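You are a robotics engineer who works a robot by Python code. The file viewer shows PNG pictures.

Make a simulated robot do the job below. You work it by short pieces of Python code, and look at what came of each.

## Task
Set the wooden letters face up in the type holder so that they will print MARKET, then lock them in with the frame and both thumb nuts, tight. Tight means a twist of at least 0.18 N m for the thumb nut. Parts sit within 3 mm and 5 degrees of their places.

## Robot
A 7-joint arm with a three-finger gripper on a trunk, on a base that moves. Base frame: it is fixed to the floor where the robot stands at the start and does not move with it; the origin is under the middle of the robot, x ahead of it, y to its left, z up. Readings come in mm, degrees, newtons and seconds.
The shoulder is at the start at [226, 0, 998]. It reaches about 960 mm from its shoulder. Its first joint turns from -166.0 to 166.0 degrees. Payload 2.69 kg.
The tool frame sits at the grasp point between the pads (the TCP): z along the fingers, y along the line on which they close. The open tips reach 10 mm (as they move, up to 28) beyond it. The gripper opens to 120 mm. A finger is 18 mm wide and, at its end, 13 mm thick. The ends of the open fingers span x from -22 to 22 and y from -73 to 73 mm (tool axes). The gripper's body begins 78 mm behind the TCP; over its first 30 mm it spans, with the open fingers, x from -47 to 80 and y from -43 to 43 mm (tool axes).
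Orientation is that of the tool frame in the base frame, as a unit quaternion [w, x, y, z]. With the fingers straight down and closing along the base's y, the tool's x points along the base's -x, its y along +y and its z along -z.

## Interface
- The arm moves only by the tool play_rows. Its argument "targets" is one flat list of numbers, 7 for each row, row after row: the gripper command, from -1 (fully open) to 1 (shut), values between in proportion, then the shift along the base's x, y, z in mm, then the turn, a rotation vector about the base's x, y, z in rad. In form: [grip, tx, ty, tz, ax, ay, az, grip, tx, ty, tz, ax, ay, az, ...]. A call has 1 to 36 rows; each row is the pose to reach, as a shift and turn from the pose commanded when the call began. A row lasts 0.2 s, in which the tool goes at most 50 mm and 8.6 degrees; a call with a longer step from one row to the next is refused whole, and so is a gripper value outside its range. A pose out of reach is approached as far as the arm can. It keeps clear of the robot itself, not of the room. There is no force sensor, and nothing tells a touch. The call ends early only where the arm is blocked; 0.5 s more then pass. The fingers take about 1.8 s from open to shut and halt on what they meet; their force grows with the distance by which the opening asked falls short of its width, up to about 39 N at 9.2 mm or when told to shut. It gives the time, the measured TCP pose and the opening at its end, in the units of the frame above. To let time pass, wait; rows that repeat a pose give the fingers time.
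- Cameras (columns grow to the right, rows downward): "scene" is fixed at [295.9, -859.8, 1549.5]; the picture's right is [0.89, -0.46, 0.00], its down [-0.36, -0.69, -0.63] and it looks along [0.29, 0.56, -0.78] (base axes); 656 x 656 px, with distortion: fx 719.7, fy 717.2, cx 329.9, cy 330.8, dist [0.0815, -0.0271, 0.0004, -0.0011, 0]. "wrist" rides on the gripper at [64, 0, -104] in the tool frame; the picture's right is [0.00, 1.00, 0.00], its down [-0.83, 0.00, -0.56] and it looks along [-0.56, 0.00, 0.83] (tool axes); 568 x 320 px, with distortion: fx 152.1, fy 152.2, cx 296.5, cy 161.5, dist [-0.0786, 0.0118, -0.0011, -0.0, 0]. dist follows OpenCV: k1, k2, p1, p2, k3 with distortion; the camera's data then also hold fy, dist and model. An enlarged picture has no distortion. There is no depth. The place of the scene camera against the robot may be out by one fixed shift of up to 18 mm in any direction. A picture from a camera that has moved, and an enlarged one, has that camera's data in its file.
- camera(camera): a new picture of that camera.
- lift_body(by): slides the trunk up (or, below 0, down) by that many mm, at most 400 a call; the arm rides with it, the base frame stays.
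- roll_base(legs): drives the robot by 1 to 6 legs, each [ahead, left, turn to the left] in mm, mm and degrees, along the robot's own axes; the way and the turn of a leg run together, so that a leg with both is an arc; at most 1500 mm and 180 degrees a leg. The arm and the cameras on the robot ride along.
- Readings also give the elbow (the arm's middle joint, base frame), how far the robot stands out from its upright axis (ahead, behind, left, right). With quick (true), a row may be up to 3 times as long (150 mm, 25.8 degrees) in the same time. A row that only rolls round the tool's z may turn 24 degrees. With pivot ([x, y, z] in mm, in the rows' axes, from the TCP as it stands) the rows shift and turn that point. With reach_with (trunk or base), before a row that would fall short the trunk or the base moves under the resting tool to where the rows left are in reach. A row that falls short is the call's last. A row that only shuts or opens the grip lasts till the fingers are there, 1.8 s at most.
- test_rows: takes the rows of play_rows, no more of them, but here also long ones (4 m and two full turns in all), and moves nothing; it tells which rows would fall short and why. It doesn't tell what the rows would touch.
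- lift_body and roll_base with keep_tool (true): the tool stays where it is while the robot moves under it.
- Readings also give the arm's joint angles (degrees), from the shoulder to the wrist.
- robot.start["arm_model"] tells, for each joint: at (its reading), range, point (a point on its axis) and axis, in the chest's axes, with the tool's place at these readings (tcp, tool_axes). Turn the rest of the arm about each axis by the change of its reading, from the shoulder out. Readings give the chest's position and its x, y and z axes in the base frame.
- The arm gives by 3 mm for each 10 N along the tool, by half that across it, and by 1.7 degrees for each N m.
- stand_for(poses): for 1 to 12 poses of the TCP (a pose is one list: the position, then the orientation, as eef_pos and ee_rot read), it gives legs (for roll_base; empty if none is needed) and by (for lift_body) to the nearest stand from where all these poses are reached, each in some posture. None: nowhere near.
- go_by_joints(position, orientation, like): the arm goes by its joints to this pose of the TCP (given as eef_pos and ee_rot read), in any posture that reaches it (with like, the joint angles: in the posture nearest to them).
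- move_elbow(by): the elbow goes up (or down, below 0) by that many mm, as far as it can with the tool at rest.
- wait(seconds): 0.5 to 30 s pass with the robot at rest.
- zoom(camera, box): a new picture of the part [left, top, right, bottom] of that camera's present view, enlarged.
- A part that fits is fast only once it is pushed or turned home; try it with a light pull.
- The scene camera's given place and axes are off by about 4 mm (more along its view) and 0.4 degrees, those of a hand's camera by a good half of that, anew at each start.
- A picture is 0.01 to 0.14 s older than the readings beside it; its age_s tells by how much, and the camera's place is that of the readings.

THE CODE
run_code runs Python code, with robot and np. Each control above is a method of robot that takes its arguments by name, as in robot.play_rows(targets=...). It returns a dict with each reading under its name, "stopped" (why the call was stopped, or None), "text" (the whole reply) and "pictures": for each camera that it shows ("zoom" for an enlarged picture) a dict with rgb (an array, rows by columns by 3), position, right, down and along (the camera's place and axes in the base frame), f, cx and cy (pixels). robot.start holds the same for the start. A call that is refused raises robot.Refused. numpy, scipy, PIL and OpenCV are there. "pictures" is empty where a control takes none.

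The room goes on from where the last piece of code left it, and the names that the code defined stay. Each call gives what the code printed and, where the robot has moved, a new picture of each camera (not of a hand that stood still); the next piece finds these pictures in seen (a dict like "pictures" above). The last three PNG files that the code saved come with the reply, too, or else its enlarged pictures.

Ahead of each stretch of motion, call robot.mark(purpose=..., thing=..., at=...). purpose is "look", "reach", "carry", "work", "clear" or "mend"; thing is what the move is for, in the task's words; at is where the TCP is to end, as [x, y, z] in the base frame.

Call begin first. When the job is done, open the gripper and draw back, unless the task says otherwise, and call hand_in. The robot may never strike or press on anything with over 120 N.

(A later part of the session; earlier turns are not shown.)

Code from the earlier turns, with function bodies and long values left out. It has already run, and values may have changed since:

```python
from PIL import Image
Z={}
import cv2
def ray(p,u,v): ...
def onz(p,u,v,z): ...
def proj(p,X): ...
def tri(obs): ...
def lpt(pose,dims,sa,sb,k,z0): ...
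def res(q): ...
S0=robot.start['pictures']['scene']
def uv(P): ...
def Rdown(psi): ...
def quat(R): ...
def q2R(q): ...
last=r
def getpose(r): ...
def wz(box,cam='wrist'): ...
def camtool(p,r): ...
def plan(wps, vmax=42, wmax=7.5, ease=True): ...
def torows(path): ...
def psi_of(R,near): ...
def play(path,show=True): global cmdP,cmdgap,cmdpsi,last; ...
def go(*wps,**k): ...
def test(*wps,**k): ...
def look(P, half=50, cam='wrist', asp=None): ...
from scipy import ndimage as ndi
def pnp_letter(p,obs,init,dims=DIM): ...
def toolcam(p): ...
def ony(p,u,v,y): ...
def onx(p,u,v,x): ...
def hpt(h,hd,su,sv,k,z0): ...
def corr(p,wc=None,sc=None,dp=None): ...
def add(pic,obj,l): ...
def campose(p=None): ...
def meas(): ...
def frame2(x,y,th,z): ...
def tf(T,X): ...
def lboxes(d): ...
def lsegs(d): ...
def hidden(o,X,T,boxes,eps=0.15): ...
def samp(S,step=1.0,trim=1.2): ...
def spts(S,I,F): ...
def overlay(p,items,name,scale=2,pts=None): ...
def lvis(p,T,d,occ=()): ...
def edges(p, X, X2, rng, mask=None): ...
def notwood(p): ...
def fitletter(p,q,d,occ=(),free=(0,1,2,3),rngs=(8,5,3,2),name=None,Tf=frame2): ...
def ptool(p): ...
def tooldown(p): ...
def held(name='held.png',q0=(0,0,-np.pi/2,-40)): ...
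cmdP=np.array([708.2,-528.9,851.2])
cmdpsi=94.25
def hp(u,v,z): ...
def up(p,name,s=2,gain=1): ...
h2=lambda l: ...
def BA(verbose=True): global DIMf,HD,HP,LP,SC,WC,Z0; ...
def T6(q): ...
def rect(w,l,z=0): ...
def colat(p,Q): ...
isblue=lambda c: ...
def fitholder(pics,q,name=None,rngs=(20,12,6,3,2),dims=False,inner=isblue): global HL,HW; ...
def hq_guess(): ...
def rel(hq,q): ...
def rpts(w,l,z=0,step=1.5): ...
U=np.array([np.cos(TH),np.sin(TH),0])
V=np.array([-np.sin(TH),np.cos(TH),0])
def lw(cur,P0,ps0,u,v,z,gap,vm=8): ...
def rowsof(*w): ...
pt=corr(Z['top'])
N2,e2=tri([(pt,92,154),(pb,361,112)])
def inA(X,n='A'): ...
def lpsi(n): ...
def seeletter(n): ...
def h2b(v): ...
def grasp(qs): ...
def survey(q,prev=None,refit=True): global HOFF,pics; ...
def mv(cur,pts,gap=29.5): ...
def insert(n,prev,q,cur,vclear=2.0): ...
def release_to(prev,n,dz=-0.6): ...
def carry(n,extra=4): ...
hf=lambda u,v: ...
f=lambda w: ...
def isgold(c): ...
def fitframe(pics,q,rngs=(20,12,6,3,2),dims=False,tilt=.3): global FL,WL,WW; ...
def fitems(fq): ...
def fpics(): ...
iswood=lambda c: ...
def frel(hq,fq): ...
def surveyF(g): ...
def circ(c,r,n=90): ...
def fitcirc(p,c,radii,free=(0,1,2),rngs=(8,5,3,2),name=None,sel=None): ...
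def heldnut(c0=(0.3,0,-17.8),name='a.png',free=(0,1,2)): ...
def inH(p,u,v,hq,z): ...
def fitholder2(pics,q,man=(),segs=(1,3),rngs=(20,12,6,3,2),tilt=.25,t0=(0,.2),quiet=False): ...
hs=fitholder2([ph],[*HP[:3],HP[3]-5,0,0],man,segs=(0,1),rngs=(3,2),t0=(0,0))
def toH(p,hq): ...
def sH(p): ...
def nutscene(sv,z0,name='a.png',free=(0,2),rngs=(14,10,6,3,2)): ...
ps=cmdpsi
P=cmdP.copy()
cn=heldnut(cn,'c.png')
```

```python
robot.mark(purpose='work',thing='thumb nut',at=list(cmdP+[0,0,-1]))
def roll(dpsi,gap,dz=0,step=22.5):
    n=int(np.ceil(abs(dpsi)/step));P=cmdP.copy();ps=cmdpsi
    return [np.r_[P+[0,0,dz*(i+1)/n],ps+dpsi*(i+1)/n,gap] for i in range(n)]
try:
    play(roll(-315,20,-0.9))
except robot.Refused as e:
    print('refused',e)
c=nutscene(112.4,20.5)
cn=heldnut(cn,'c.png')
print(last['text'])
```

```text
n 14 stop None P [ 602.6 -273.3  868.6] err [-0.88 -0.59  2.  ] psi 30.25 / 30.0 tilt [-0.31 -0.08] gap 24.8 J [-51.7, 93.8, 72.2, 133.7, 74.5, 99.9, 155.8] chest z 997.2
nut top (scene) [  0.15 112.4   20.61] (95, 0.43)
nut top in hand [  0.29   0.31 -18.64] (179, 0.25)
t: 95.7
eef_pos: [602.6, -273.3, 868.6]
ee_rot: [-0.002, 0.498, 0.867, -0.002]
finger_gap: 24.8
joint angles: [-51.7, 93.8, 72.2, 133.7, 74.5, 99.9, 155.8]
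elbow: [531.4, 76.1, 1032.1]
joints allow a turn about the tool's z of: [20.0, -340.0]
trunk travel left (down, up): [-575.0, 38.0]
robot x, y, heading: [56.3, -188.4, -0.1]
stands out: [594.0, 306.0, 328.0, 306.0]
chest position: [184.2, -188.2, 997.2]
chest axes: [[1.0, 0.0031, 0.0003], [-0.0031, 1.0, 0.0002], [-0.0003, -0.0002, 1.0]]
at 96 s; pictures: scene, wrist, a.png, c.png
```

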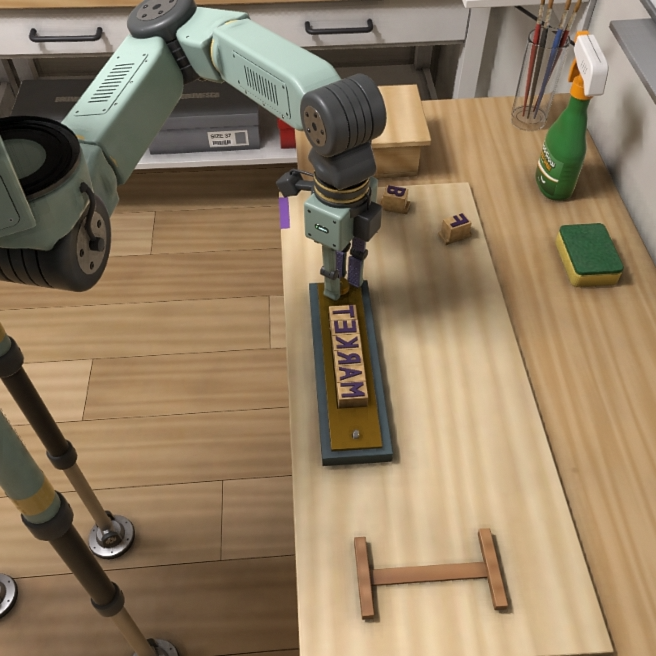

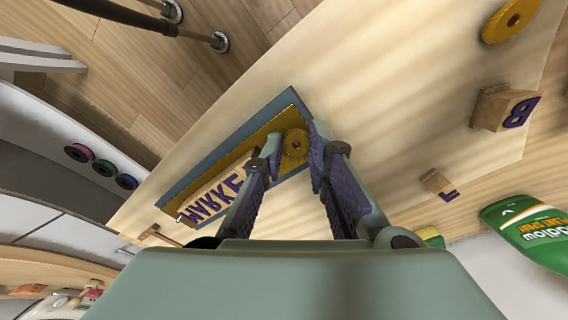

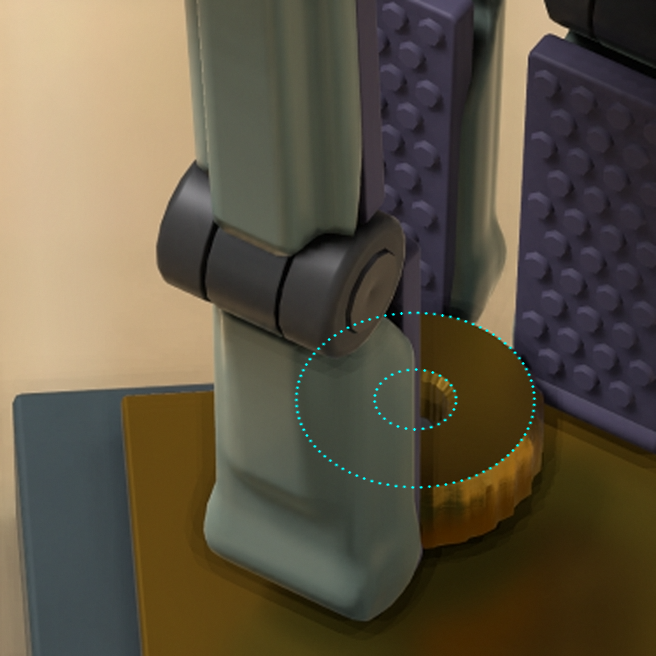

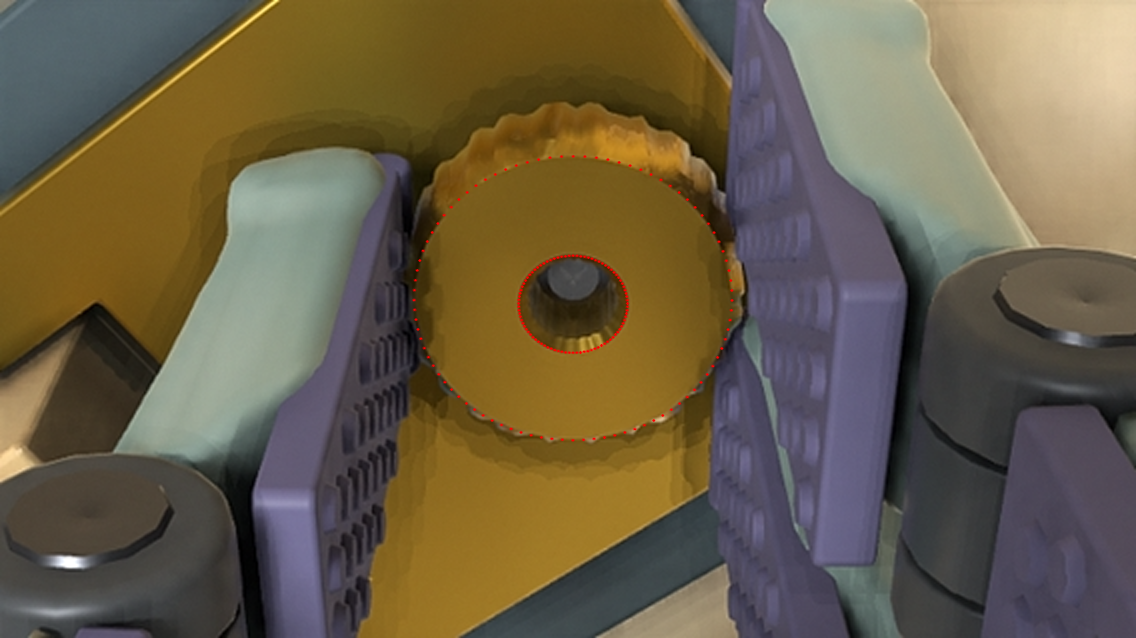

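```python
def studdepth(cn,name='c.png'):
    p=tooldown(wz([249,120,343,173]))
    cn,e=fitcirc(p,cn,[12.05,4.13],rngs=(12,8,5,3,2))
    c=proj(p,cn)[0];crop=p['rgb'];
    overlay(p,[(circ(cn,4.13,30),(255,0,0))],name)
    return cn,p
def regrip(dpsi=315,gap=20,dz=0,opn=33):
    P=cmdP+[0,0,dz];ps=cmdpsi
    play([np.r_[P,ps,opn]],show=False)
    play(roll(dpsi,opn,0,step=23.5),show=False)
regrip(dz=0.8)
c=nutscene(112.4,20.5);cn,p=studdepth(cn,'b.png');print('open',cn,last['eef_pos'],last['finger_gap'],last['joint angles'])
```

```text
nut top (scene) [  0.14 112.4   20.58] (170, 0.27)
open [  1.68   0.36 -17.31] [604.1, -273.4, 866.0] 32.7 [-56.1, 110.0, 78.9, 134.0, 68.0, 83.9, -153.9]
at 100 s; pictures: scene, wrist, a.png, b.png
```

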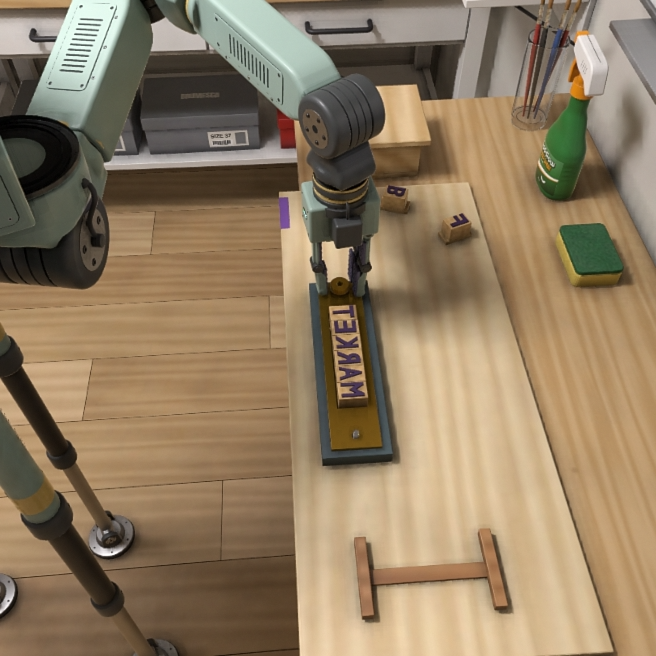

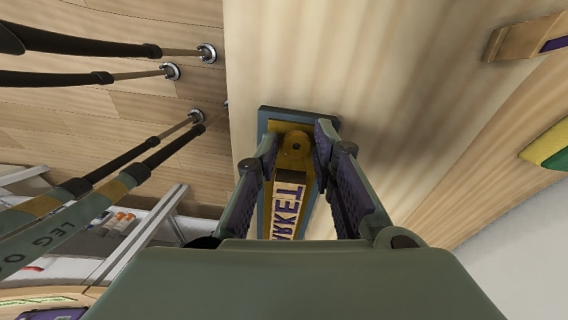

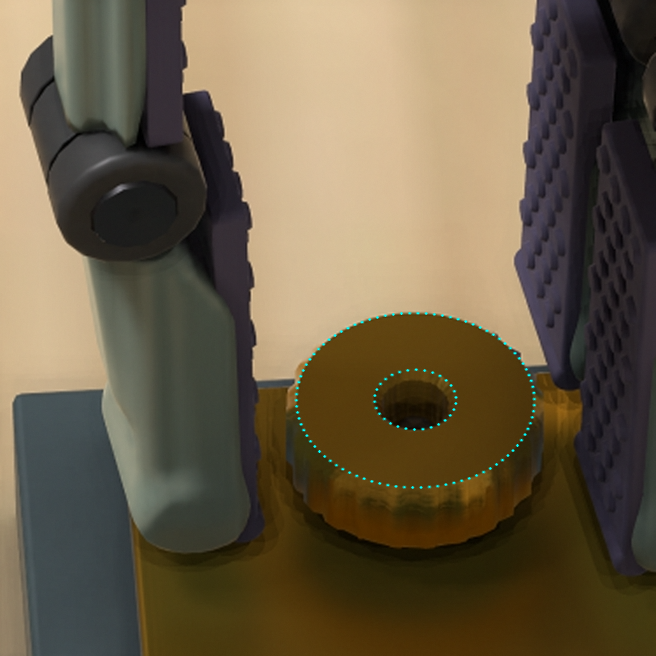

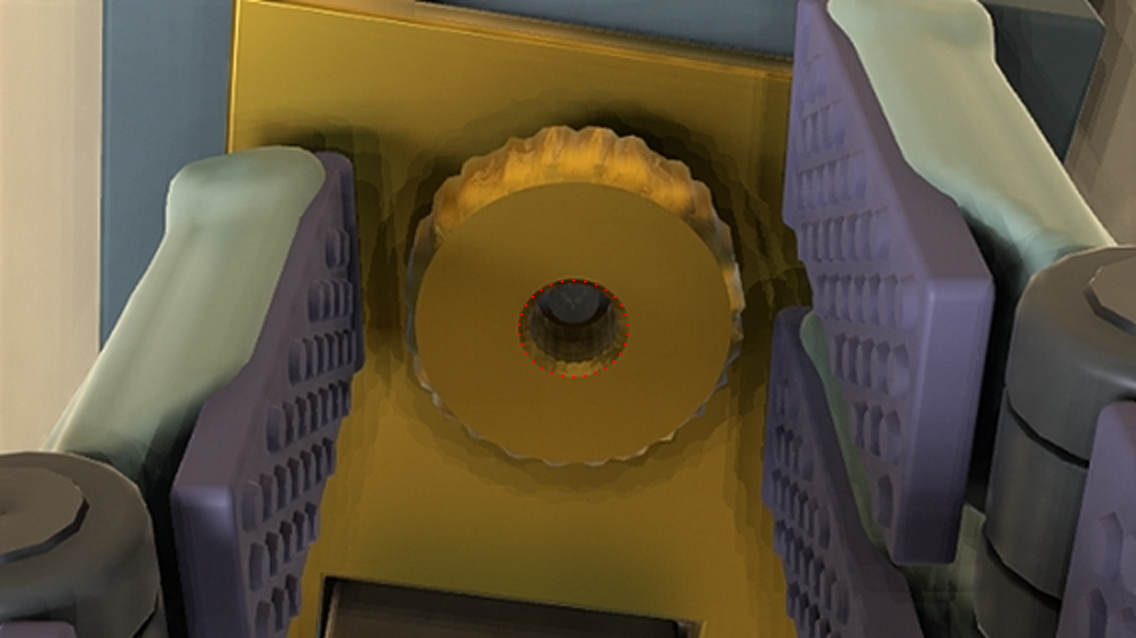

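```python
def knurl(cn,p):
    # phase of the knurl's teeth in the hand's frame, from the near silhouette
    th=np.radians(np.arange(135,225,.5));rr=np.arange(11.8,14.4,.05)
    X=np.array(cn)+np.stack([np.outer(np.cos(th),rr),np.outer(np.sin(th),rr),np.full((len(th),len(rr)),-8.6)],-1)
    Q=proj(p,X.reshape(-1,3));im=np.stack([ndi.map_coordinates(p['rgb'][...,c].astype(float),[Q[:,1],Q[:,0]],order=1) for c in range(3)],-1).reshape(len(th),len(rr),3)
    return im.transpose(1,0,2)[::-1]
def stroke(dpsi=-315,gap=20,dz=-0.9,shift=(0,0,0),sv=112.4):
    global cn
    play([np.r_[cmdP+h2b(shift),cmdpsi,gap]],show=False)
    cn,p0=studdepth(cn,'b.png');print('start',cn,last['finger_gap'])
    play(roll(dpsi,gap,dz))
    cn,p1=studdepth(cn,'c.png');print('end',cn)
    Image.fromarray(cv2.resize(np.vstack([p0['rgb'][30:250,180:400],p1['rgb'][30:250,180:400]]).reshape(2,220,220,3).transpose(1,0,2,3).reshape(220,440,3),None,fx=2.5,fy=2.5,interpolation=cv2.INTER_CUBIC)).save('c.png')
    return nutscene(sv,19.5)
play([np.r_[cmdP+h2b([.7,.2,0]),cmdpsi,28]],show=False)
c=stroke()
```

```text
start [  0.82   0.32 -17.46] 25.0
n 14 stop None P [ 603.  -274.2  866.1] err [-0.49 -0.77 -0.4 ] psi 30.1 / 30.0 tilt [-0.2   0.11] gap 25.0 J [-51.3, 92.6, 72.1, 134.0, 75.4, 101.0, 155.7] chest z 998.1
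end [  0.26   0.32 -17.23]
nut top (scene) [  0.11 112.4   19.8 ] (94, 0.46)
at 104 s; pictures: scene, wrist, b.png, c.png, a.png
```

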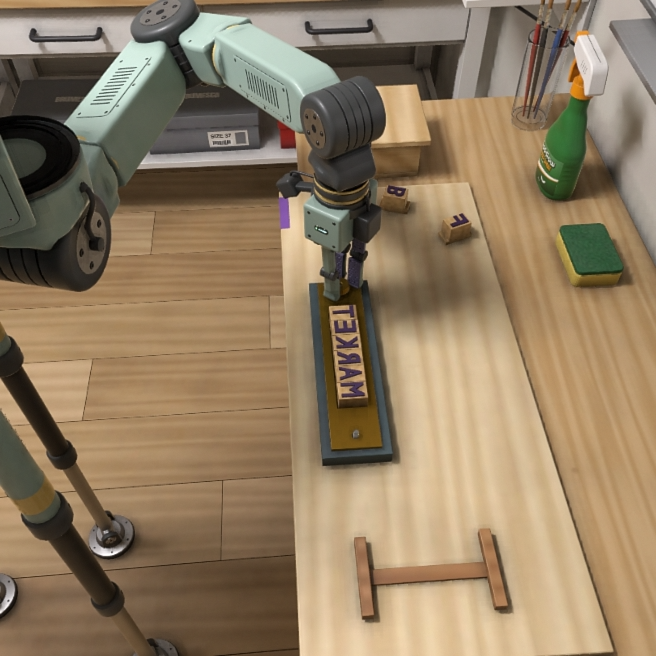

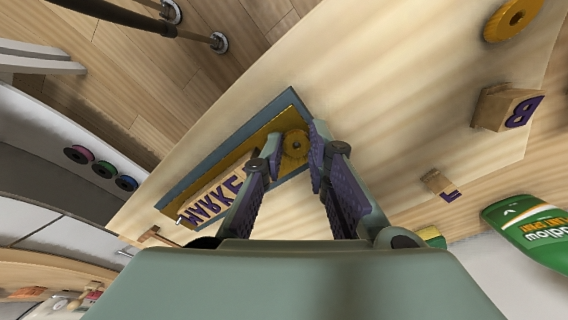

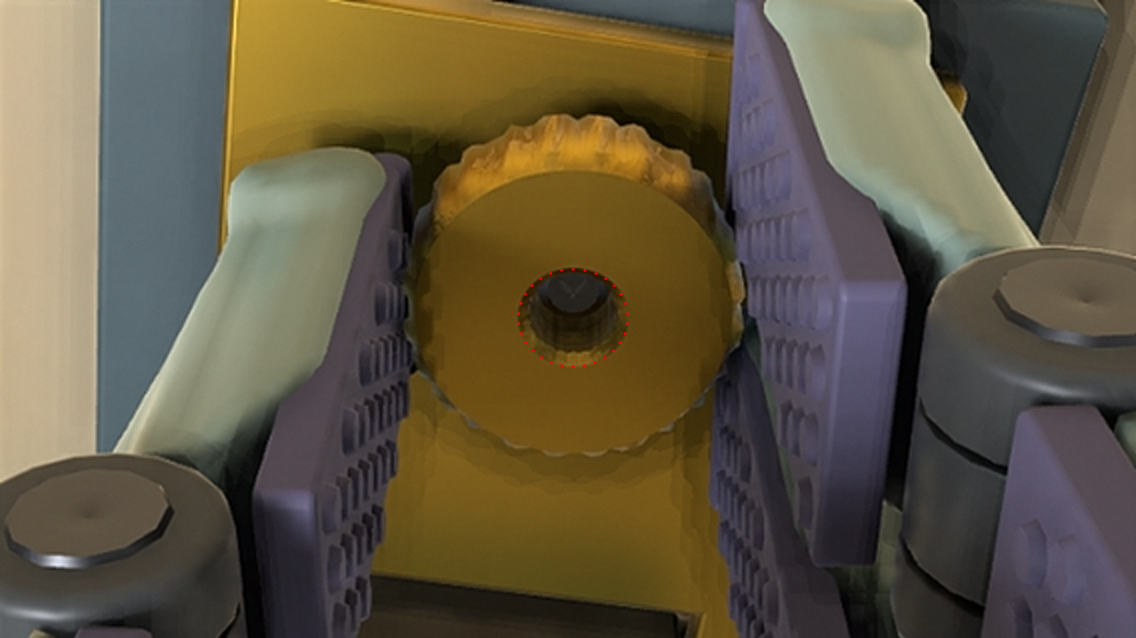

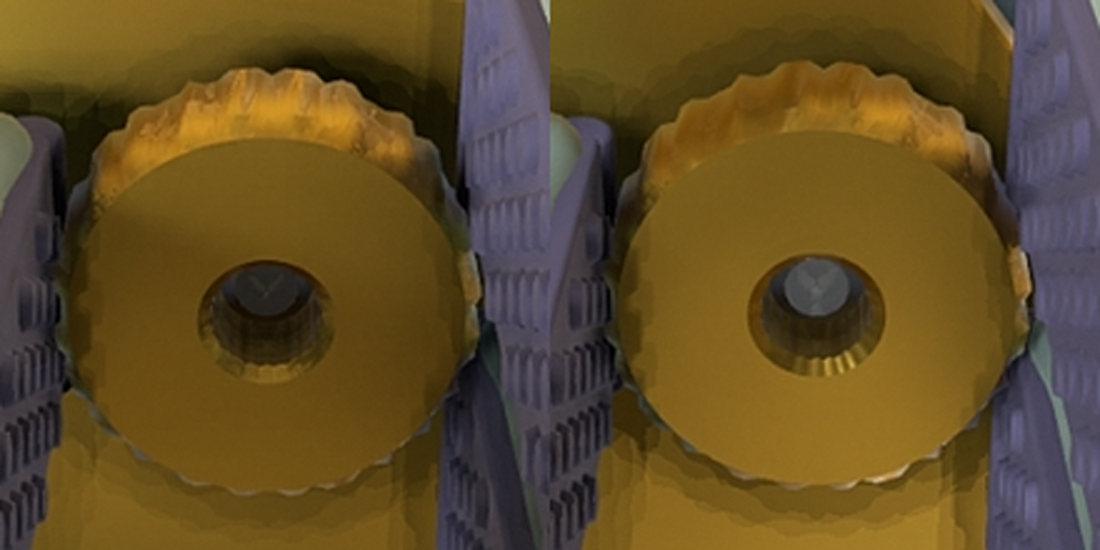

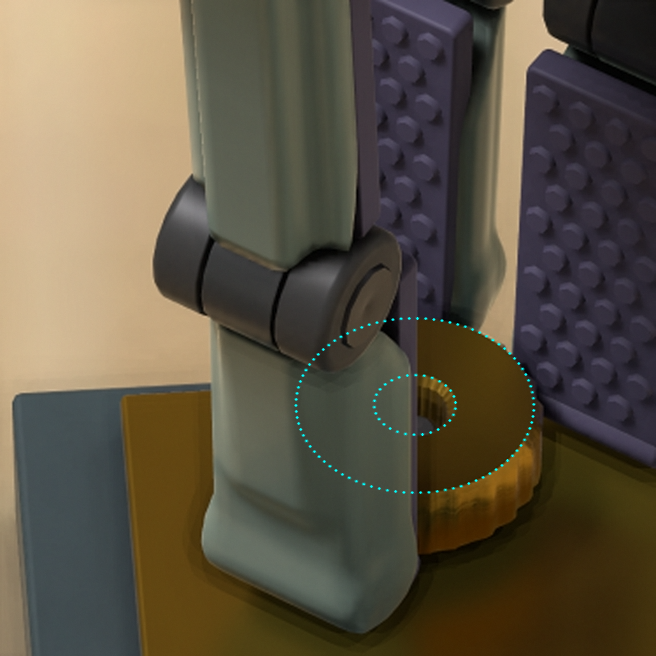

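```python
regrip(dz=0.3)
c=nutscene(112.4,19.8)
c=stroke(dz=-0.8)
```

```text
nut top (scene) [  0.09 112.4   19.74] (169, 0.26)
start [  0.64   0.29 -17.83] 24.6
n 14 stop None P [ 603.7 -273.9  864.9] err [ 0.21 -0.47 -1.1 ] psi 30.16 / 30.0 tilt [-0.21 -0.14] gap 24.6 J [-51.8, 93.7, 72.5, 133.9, 74.8, 99.8, 156.0] chest z 998.1
end [  0.47   0.3  -18.2 ]
nut top (scene) [  0.17 112.4   18.99] (95, 0.5)
at 112 s; pictures: scene, wrist, b.png, c.png, a.png
```

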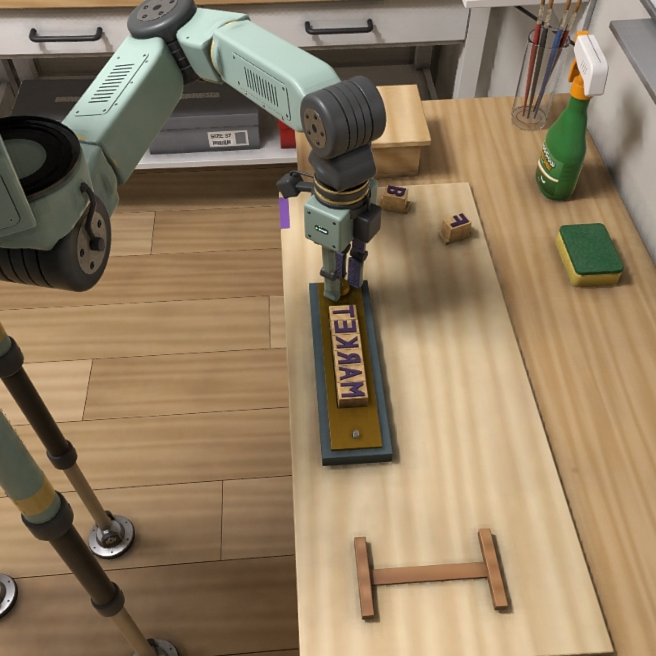

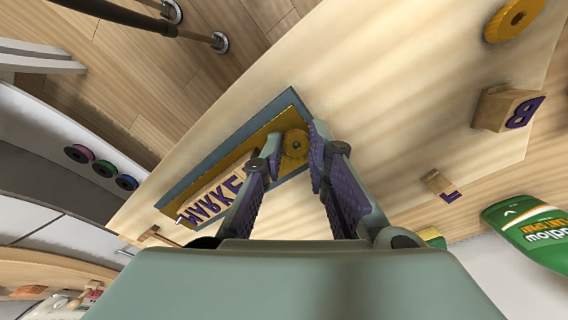

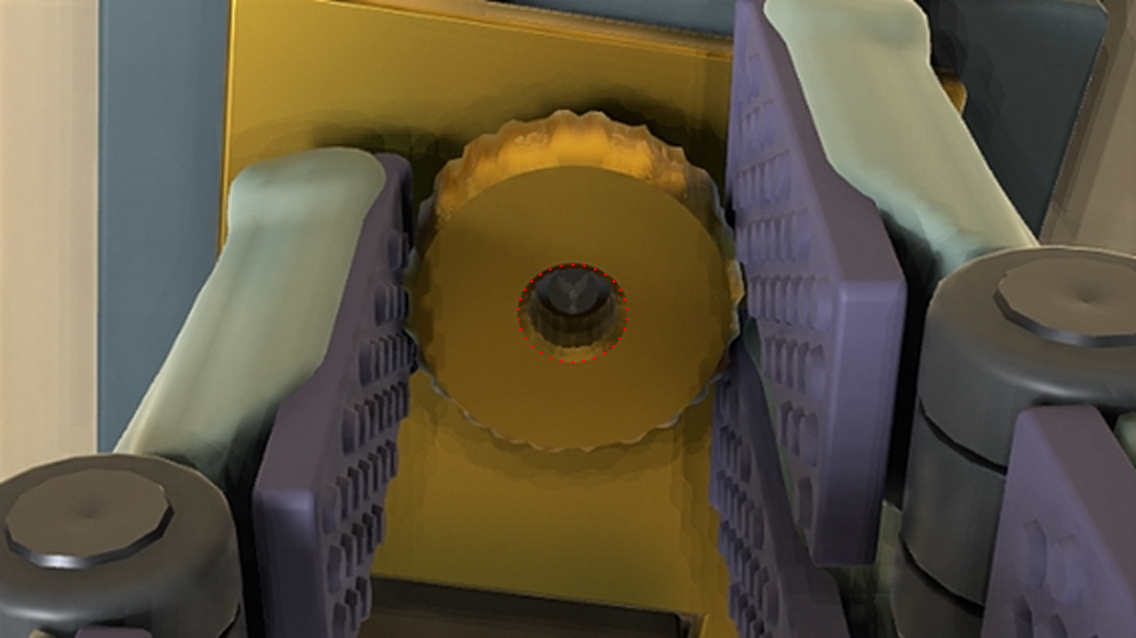

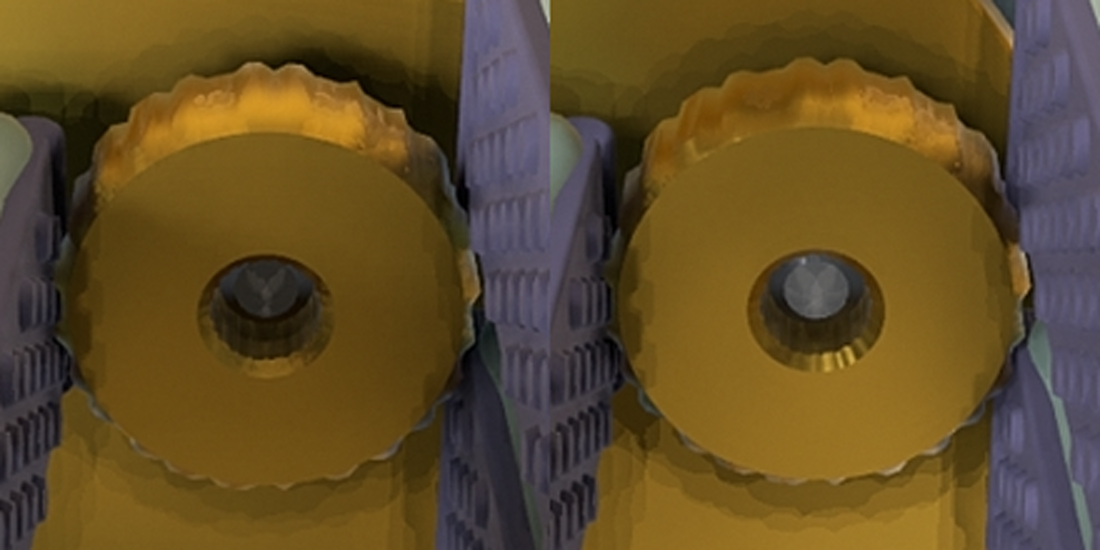

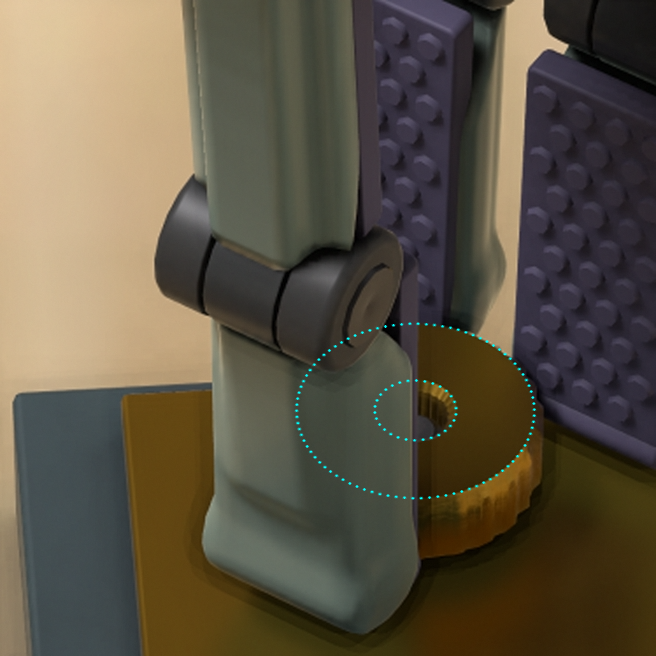

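```python
regrip(dz=0.2)
c=nutscene(112.4,19)
def lag():
    R1=getpose(last)[1];R2=campose()[1];return psi_of(R1,cmdpsi)-cmdpsi,psi_of(R2,cmdpsi)-cmdpsi
def crop():return wz([249,120,343,173])['rgb'][30:250,180:400]
def sheet(cs,name='c.png'):Image.fromarray(cv2.resize(np.hstack(cs),None,fx=min(2.5,6/len(cs)),fy=min(2.5,6/len(cs)),interpolation=cv2.INTER_CUBIC)).save(name)
play([np.r_[cmdP,cmdpsi,20]],show=False);cs=[crop()];print('lag',lag(),last['finger_gap'])
for i in range(3):
    play(roll(-105,20,-0.25,step=21));cs.append(crop());l=lag();print('lag',l)
    if np.mean(l)>0.6 or last['stopped']:break
sheet(cs);c=nutscene(112.4,18.5)
```

```text
nut top (scene) [  0.14 112.4   18.95] (170, 0.27)
lag (np.float64(0.6193042356476326), np.float64(0.8408251038495109)) 24.7
n 5 stop None P [ 605.2 -273.5  866.3] err [ 1.71 -0.07  0.35] psi 240.09 / 240.0 tilt [0.14 0.08] gap 24.7 J [-52.4, 95.5, 73.9, 134.2, 74.9, 97.6, -53.5] chest z 1000.5
lag (np.float64(0.09287049362097832), np.float64(0.288178451736826))
n 5 stop None P [ 604.  -273.6  866. ] err [ 0.51 -0.17  0.3 ] psi 135.18 / 135.0 tilt [-0.02 -0.26] gap 24.7 J [-53.1, 97.5, 74.2, 134.2, 73.7, 95.6, 52.0] chest z 998.2
lag (np.float64(0.17800776345458758), np.float64(0.4672107921639963))
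n 5 stop None P [ 603.6 -273.2  865.9] err [0.11 0.23 0.45] psi 30.0 / 30.0 tilt [-0.06 -0.1 ] gap 24.7 J [-51.4, 92.8, 72.4, 134.0, 75.4, 100.7, 155.7] chest z 998.1
lag (np.float64(-0.0014555616547404782), np.float64(0.4177074026477534))
nut top (scene) [ -0.04 112.4   18.23] (93, 0.48)
at 121 s; pictures: scene, wrist, c.png, a.png
```

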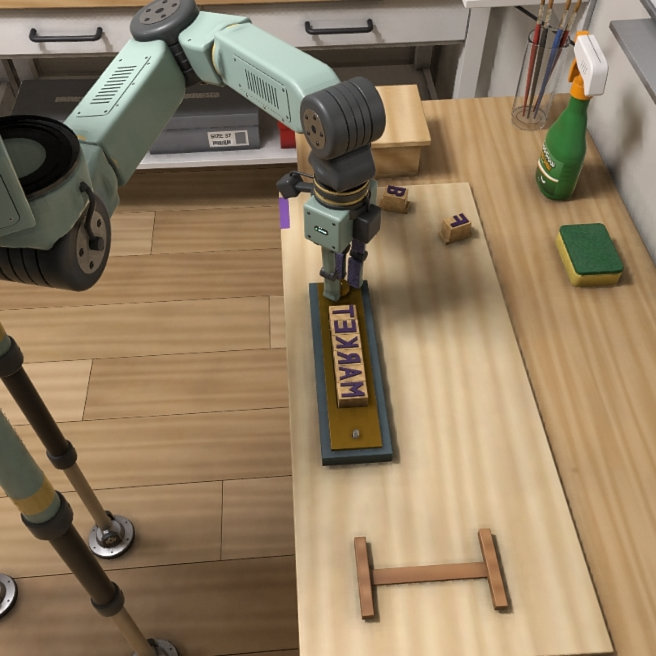

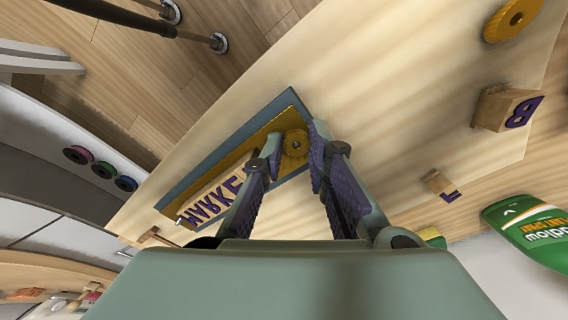

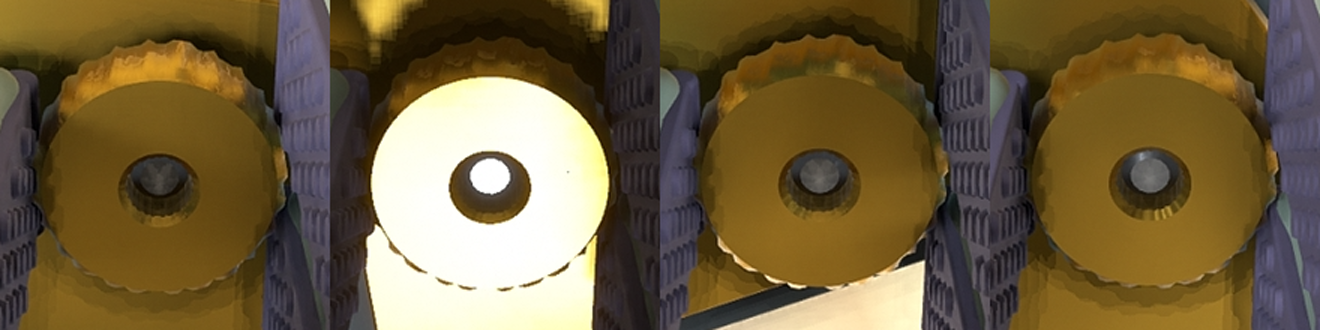

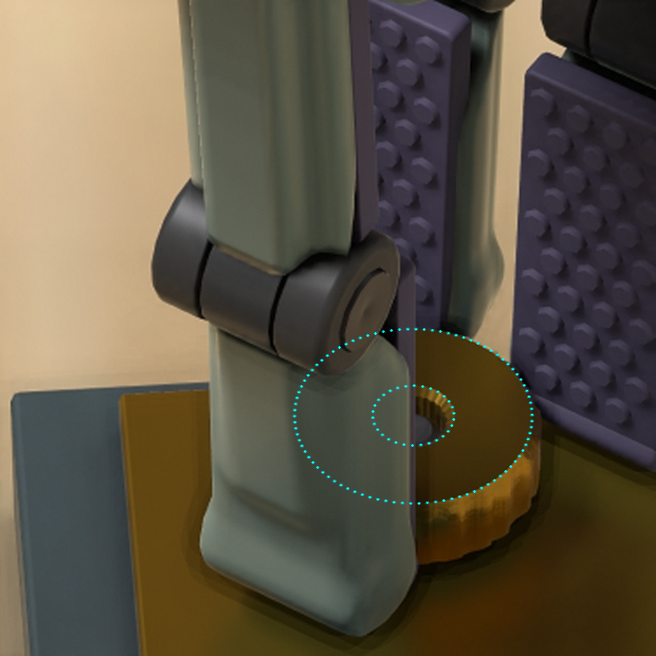

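```python
def holdercheck():
    p=corr(wz([255,270,455,470],'scene'));q=fitholder2([p],hs,[],segs=(0,1),rngs=(6,3,2),t0=hs[4:],tilt=.001,quiet=True)
    a=tf(np.linalg.inv(T6(hs)),tf(T6(q),np.array([[-40,135,0],[-40,-135,0]])));print('holder: u shift at far, near end',a[:,0]+40,'turn',round(np.degrees(q[2]-hs[2]),2))
regrip(dz=0.2)
c=nutscene(112.4,18.2);holdercheck()
play([np.r_[cmdP,cmdpsi,20]],show=False);cs=[crop()];print('lag',lag(),last['finger_gap'])
for i in range(3):
    play(roll(-105,20,-0.25,step=21));cs.append(crop());l=lag();print('lag',l)
    if np.mean(l)>0.6 or last['stopped']:break
sheet(cs);c=nutscene(112.4,17.8);holdercheck()
```

```text
nut top (scene) [ -0.08 112.4   18.19] (170, 0.27)
holder: u shift at far, near end [1.84 1.88] turn 0.01
lag (np.float64(0.6193042356476326), np.float64(0.7580187146532467)) 25.1
n 5 stop None P [ 604.2 -273.7  864.7] err [ 0.71 -0.27 -0.7 ] psi 239.98 / 240.0 tilt [ 0. -0.] gap 25.1 J [-52.9, 97.3, 74.4, 134.1, 73.9, 95.9, -52.9] chest z 999.8
lag (np.float64(-0.017827353317386496), np.float64(0.318339139544662))
n 5 stop None P [ 604.3 -273.8  865. ] err [ 0.81 -0.37 -0.15] psi 135.28 / 135.0 tilt [ 0.19 -0.17] gap 25.1 J [-52.3, 95.5, 73.5, 134.0, 74.5, 97.8, 51.4] chest z 999.3
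lag (np.float64(0.2838001804345822), np.float64(0.42762954761127503))
n 5 stop None P [ 603.1 -272.9  866.9] err [-0.39  0.53  2.  ] psi 30.41 / 30.0 tilt [ 0.1  -0.06] gap 25.1 J [-52.0, 94.0, 72.8, 134.2, 75.0, 99.2, 155.7] chest z 999.5
lag (np.float64(0.4107655916678006), np.float64(0.7373649907625079))
nut top (scene) [ -0.08 112.4   17.66] (98, 0.54)
holder: u shift at far, near end [1036.63 1069.02] turn 6.89
at 131 s; pictures: scene, wrist, c.png, a.png
```

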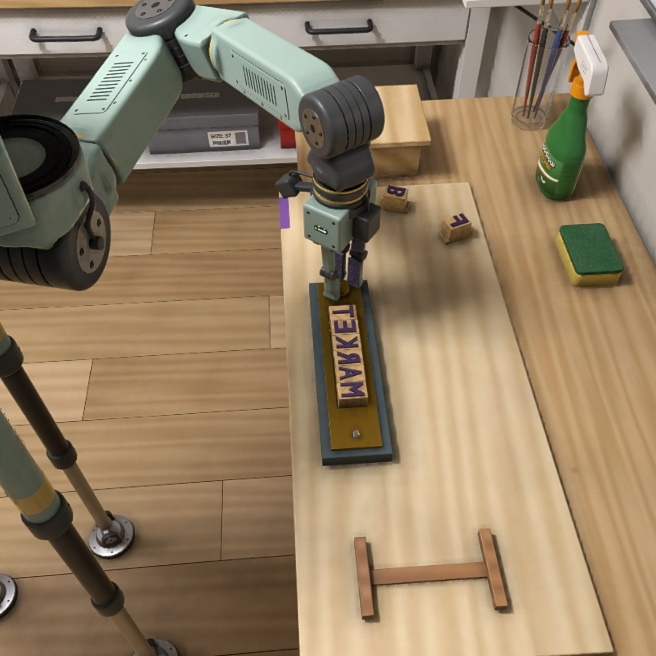

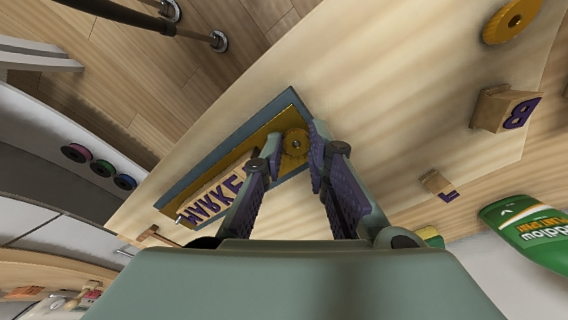

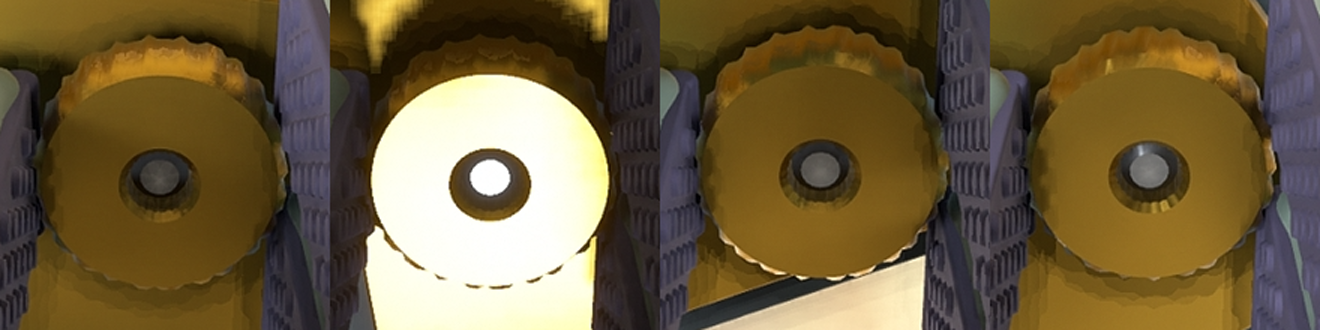

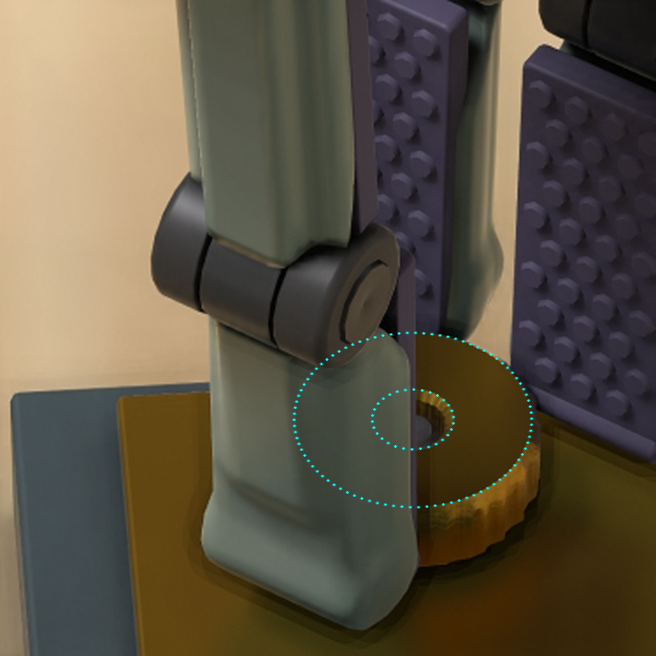

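```python
def holdercheck():
    p=wz([255,270,455,470],'scene');a=Z['holder']['rgb'];b=p['rgb'];out=[]
    for (u,v) in[(178,43),(221,630),(450,615)]:
        g=lambda im:np.log(im[...,0].astype(np.float32)+5)-np.log(im[...,2].astype(np.float32)+5)
        A=g(a)[v-20:v+20,u-20:u+8] if u<300 else g(a)[v-20:v+20,u-8:u+20]
        u0=u-20 if u<300 else u-8
        B=g(b)[max(0,v-32):v+26,u0-14:u0+42];r=cv2.matchTemplate(cv2.resize(B,None,fx=4,fy=4),cv2.resize(A,None,fx=4,fy=4),cv2.TM_CCOEFF_NORMED)
        j=np.unravel_index(r.argmax(),r.shape);out.append((j[1]/4-14,j[0]/4-(v-20-max(0,v-32))))
    print('holder corner shifts, px of 0.4 mm',out);return p
p=holdercheck();up(p,'a.png',1)
def phase(name=None):
    p=tooldown(wz([249,120,343,173]));c,e=fitcirc(p,cn,[12.05,4.13],rngs=(12,8,5,3,2))
    th=np.radians(np.arange(140,220,.25));rr=np.arange(11.0,15,.04)
    X=c+np.stack([np.outer(np.cos(th),rr),np.outer(np.sin(th),rr),np.full((len(th),len(rr)),-8.3)],-1)
    Q=proj(p,X.reshape(-1,3));im=np.stack([ndi.map_coordinates(p['rgb'][...,k].astype(float),[Q[:,1],Q[:,0]],order=1) for k in range(3)],-1).reshape(len(th),len(rr),3)
    return im.transpose(1,0,2)[::-1].astype(np.uint8),c
im,c=phase();Image.fromarray(cv2.resize(im,None,fx=3,fy=3)).save('b.png');print(c)
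```

```text
holder corner shifts, px of 0.4 mm [(np.float64(-0.25), np.float64(-0.5)), (np.float64(-0.25), np.float64(-0.75)), (np.float64(-0.25), np.float64(-0.75))]
[  0.4    0.25 -20.16]
at 131 s; pictures: a.png, b.png
```

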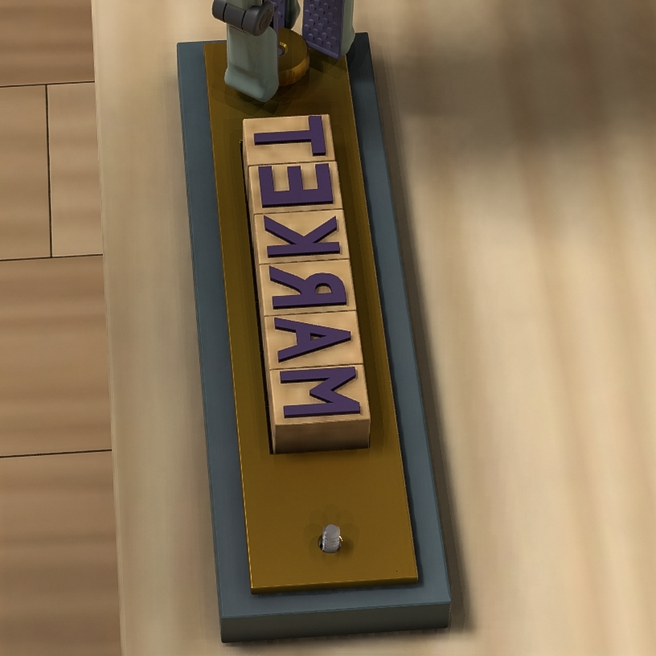

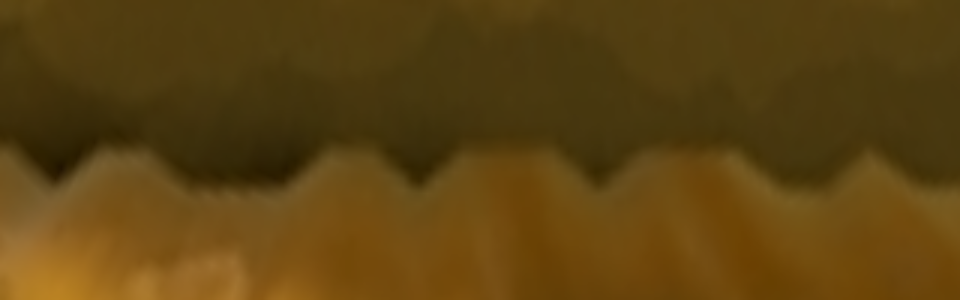

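```python
regrip(dpsi=90,dz=0)
cn=np.array([0.5,0.3,-18.]);play([np.r_[cmdP,cmdpsi,10]],show=False)
st=[];im,cn=phase();st.append(im);print('lag',lag(),cn,last['finger_gap'])
for d_ in(-20,-20):
    play(roll(d_,10,0,step=10));im,cn=phase();st.append(im);print('lag',lag(),cn)
Image.fromarray(cv2.resize(np.vstack(st),None,fx=3,fy=2)).save('b.png')
p=holdercheck()
```

```text
lag (np.float64(0.2689500441105963), np.float64(0.6146889172168528)) [ -0.32   0.2  -18.39] 24.7
n 2 stop None P [ 603.7 -272.5  864.8] err [ 0.21  0.93 -0.1 ] psi 101.02 / 100.0 tilt [-0.07 -0.47] gap 24.7 J [-54.5, 102.2, 76.4, 134.2, 71.7, 90.6, 87.8] chest z 1000.0
lag (np.float64(1.0219539100156396), np.float64(1.1803803927552963)) [  0.57   0.25 -18.49]
n 2 stop None P [ 603.7 -272.5  865.2] err [0.21 0.93 0.3 ] psi 80.48 / 80.0 tilt [-0.13 -0.22] gap 24.7 J [-53.7, 99.6, 75.3, 134.2, 72.8, 93.4, 107.3] chest z 1000.0
lag (np.float64(0.48222865961703576), np.float64(0.7708398729671018)) [  0.51   0.37 -18.93]
holder corner shifts, px of 0.4 mm [(np.float64(-0.25), np.float64(-0.5)), (np.float64(-0.5), np.float64(-1.0)), (np.float64(-0.5), np.float64(-0.75))]
at 135 s; pictures: scene, wrist, b.png
```

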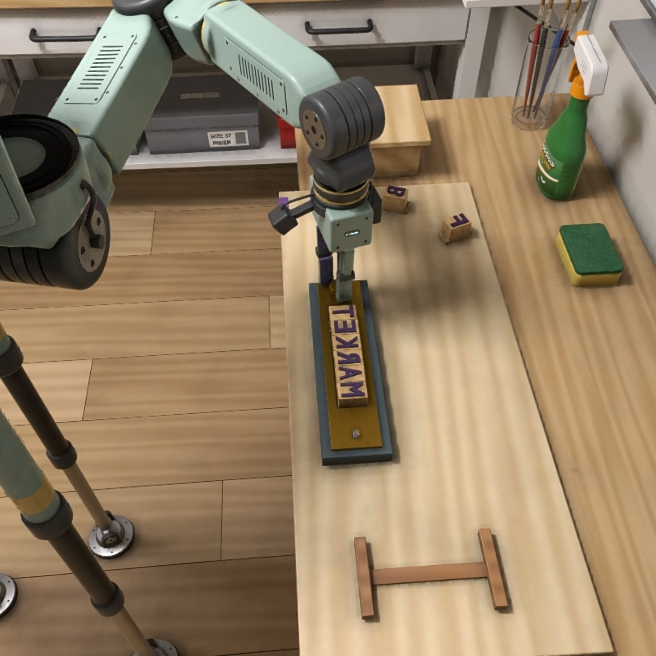

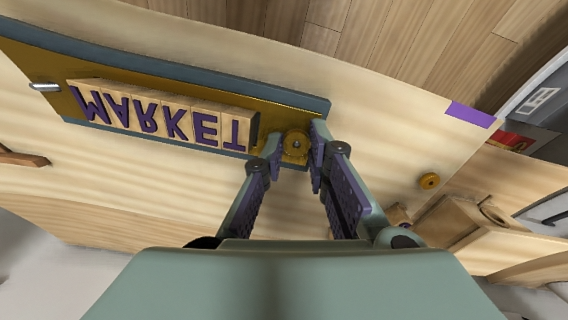

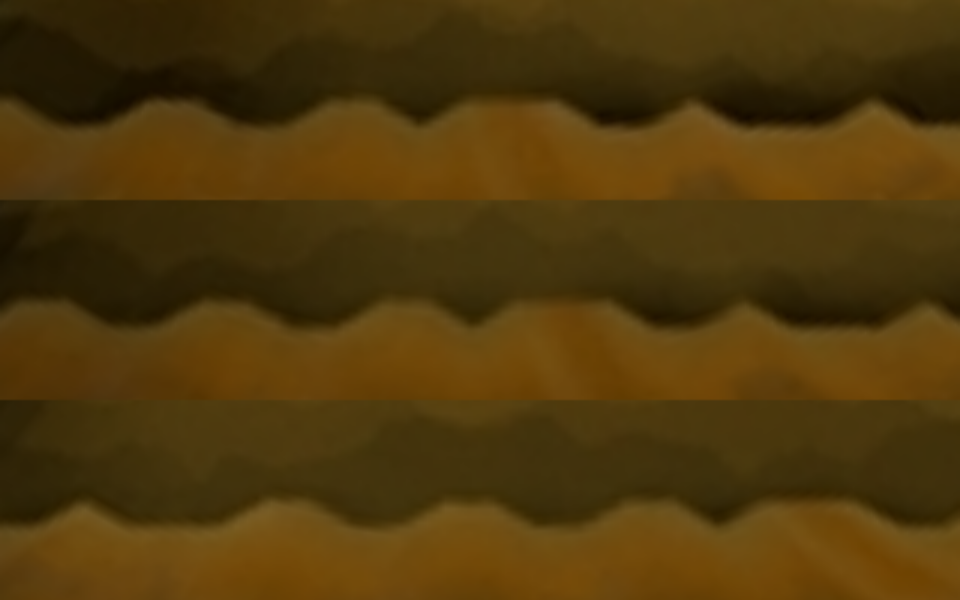

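```python
s0=corr(S0)
for nm,a in[('base L',(354,178)),('base R',(419,174))]:print(nm,onz(s0,*a,800))
w2=corr(Z['w2'])
print('roof near-left',tri([(s0,349,146),(w2,348,211)]),'roof near-right',tri([(s0,431,141),(w2,323,270)]),'roof far-left',tri([(s0,343,88),(w2,507,233)]))
print('B',[onz(pt,*a,841.5) for a in[(257,96),(341,110),(330,153),(243,137)]],N2)
```

```text
base L [752.62 -37.05 800.  ]
base R [850.56 -76.75 800.  ]
roof near-left (array([729.13, -70.13, 900.26]), [8.21, 8.21]) roof near-right (array([ 847.12, -101.74,  880.01]), [0.81, 0.81]) roof far-left (array([792.36,  80.9 , 880.44]), [2.54, 2.54])
B [array([ 763.32, -118.89,  841.5 ]), array([ 788.2 , -141.21,  841.5 ]), array([ 771.4 , -161.03,  841.5 ]), array([ 746.35, -137.59,  841.5 ])] [ 699.27 -102.75  825.1 ]
at 135 s; pictures: none, as the robot has not moved
```

```python
robot.mark(purpose='clear',thing='thumb nut',at=list(cmdP+[0,0,30]))
P=cmdP.copy();ps=cmdpsi
play(rowsof((P,ps,33),(P+[0,0,12],ps,33),(P+[0,0,32],ps+3,36)),show=False)
t=np.r_[N2[:2],842];robot.mark(purpose='reach',thing='thumb nut',at=list(t))
d=t-cmdP;d[2]=0;d/=np.linalg.norm(d)
go((cmdP+d*20+[0,0,4],ps+11,40),(t-d*20+[0,0,48],151,42),(t+[0,0,28],157,42,22))
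Z['n2']=wz([249,105,343,158]);t=tooldown(Z['n2'])
c,e=fitcirc(t,[0,0,-46],[12.05,4.13],rngs=(25,16,10,6,3,2),name='a.png');print(c,e)
up(look(hp(0,-100,840),35,'scene'),'b.png',1,1.2)
up(look(hp(0,105,840),35,'scene'),'c.png',1,1.2)
```

```text
n 11 stop None P [ 700.5 -102.6  870.2] err [1.23 0.15 0.2 ] psi 157.0 / 157.0 tilt [-0.19  0.29] gap 41.3 J [-71.7, 104.2, 82.0, 116.7, 73.7, 90.8, 67.1] chest z 1000.0
[  0.57  -0.74 -49.2 ] (172, 0.25)
at 140 s; pictures: scene, wrist, a.png, b.png, c.png
```

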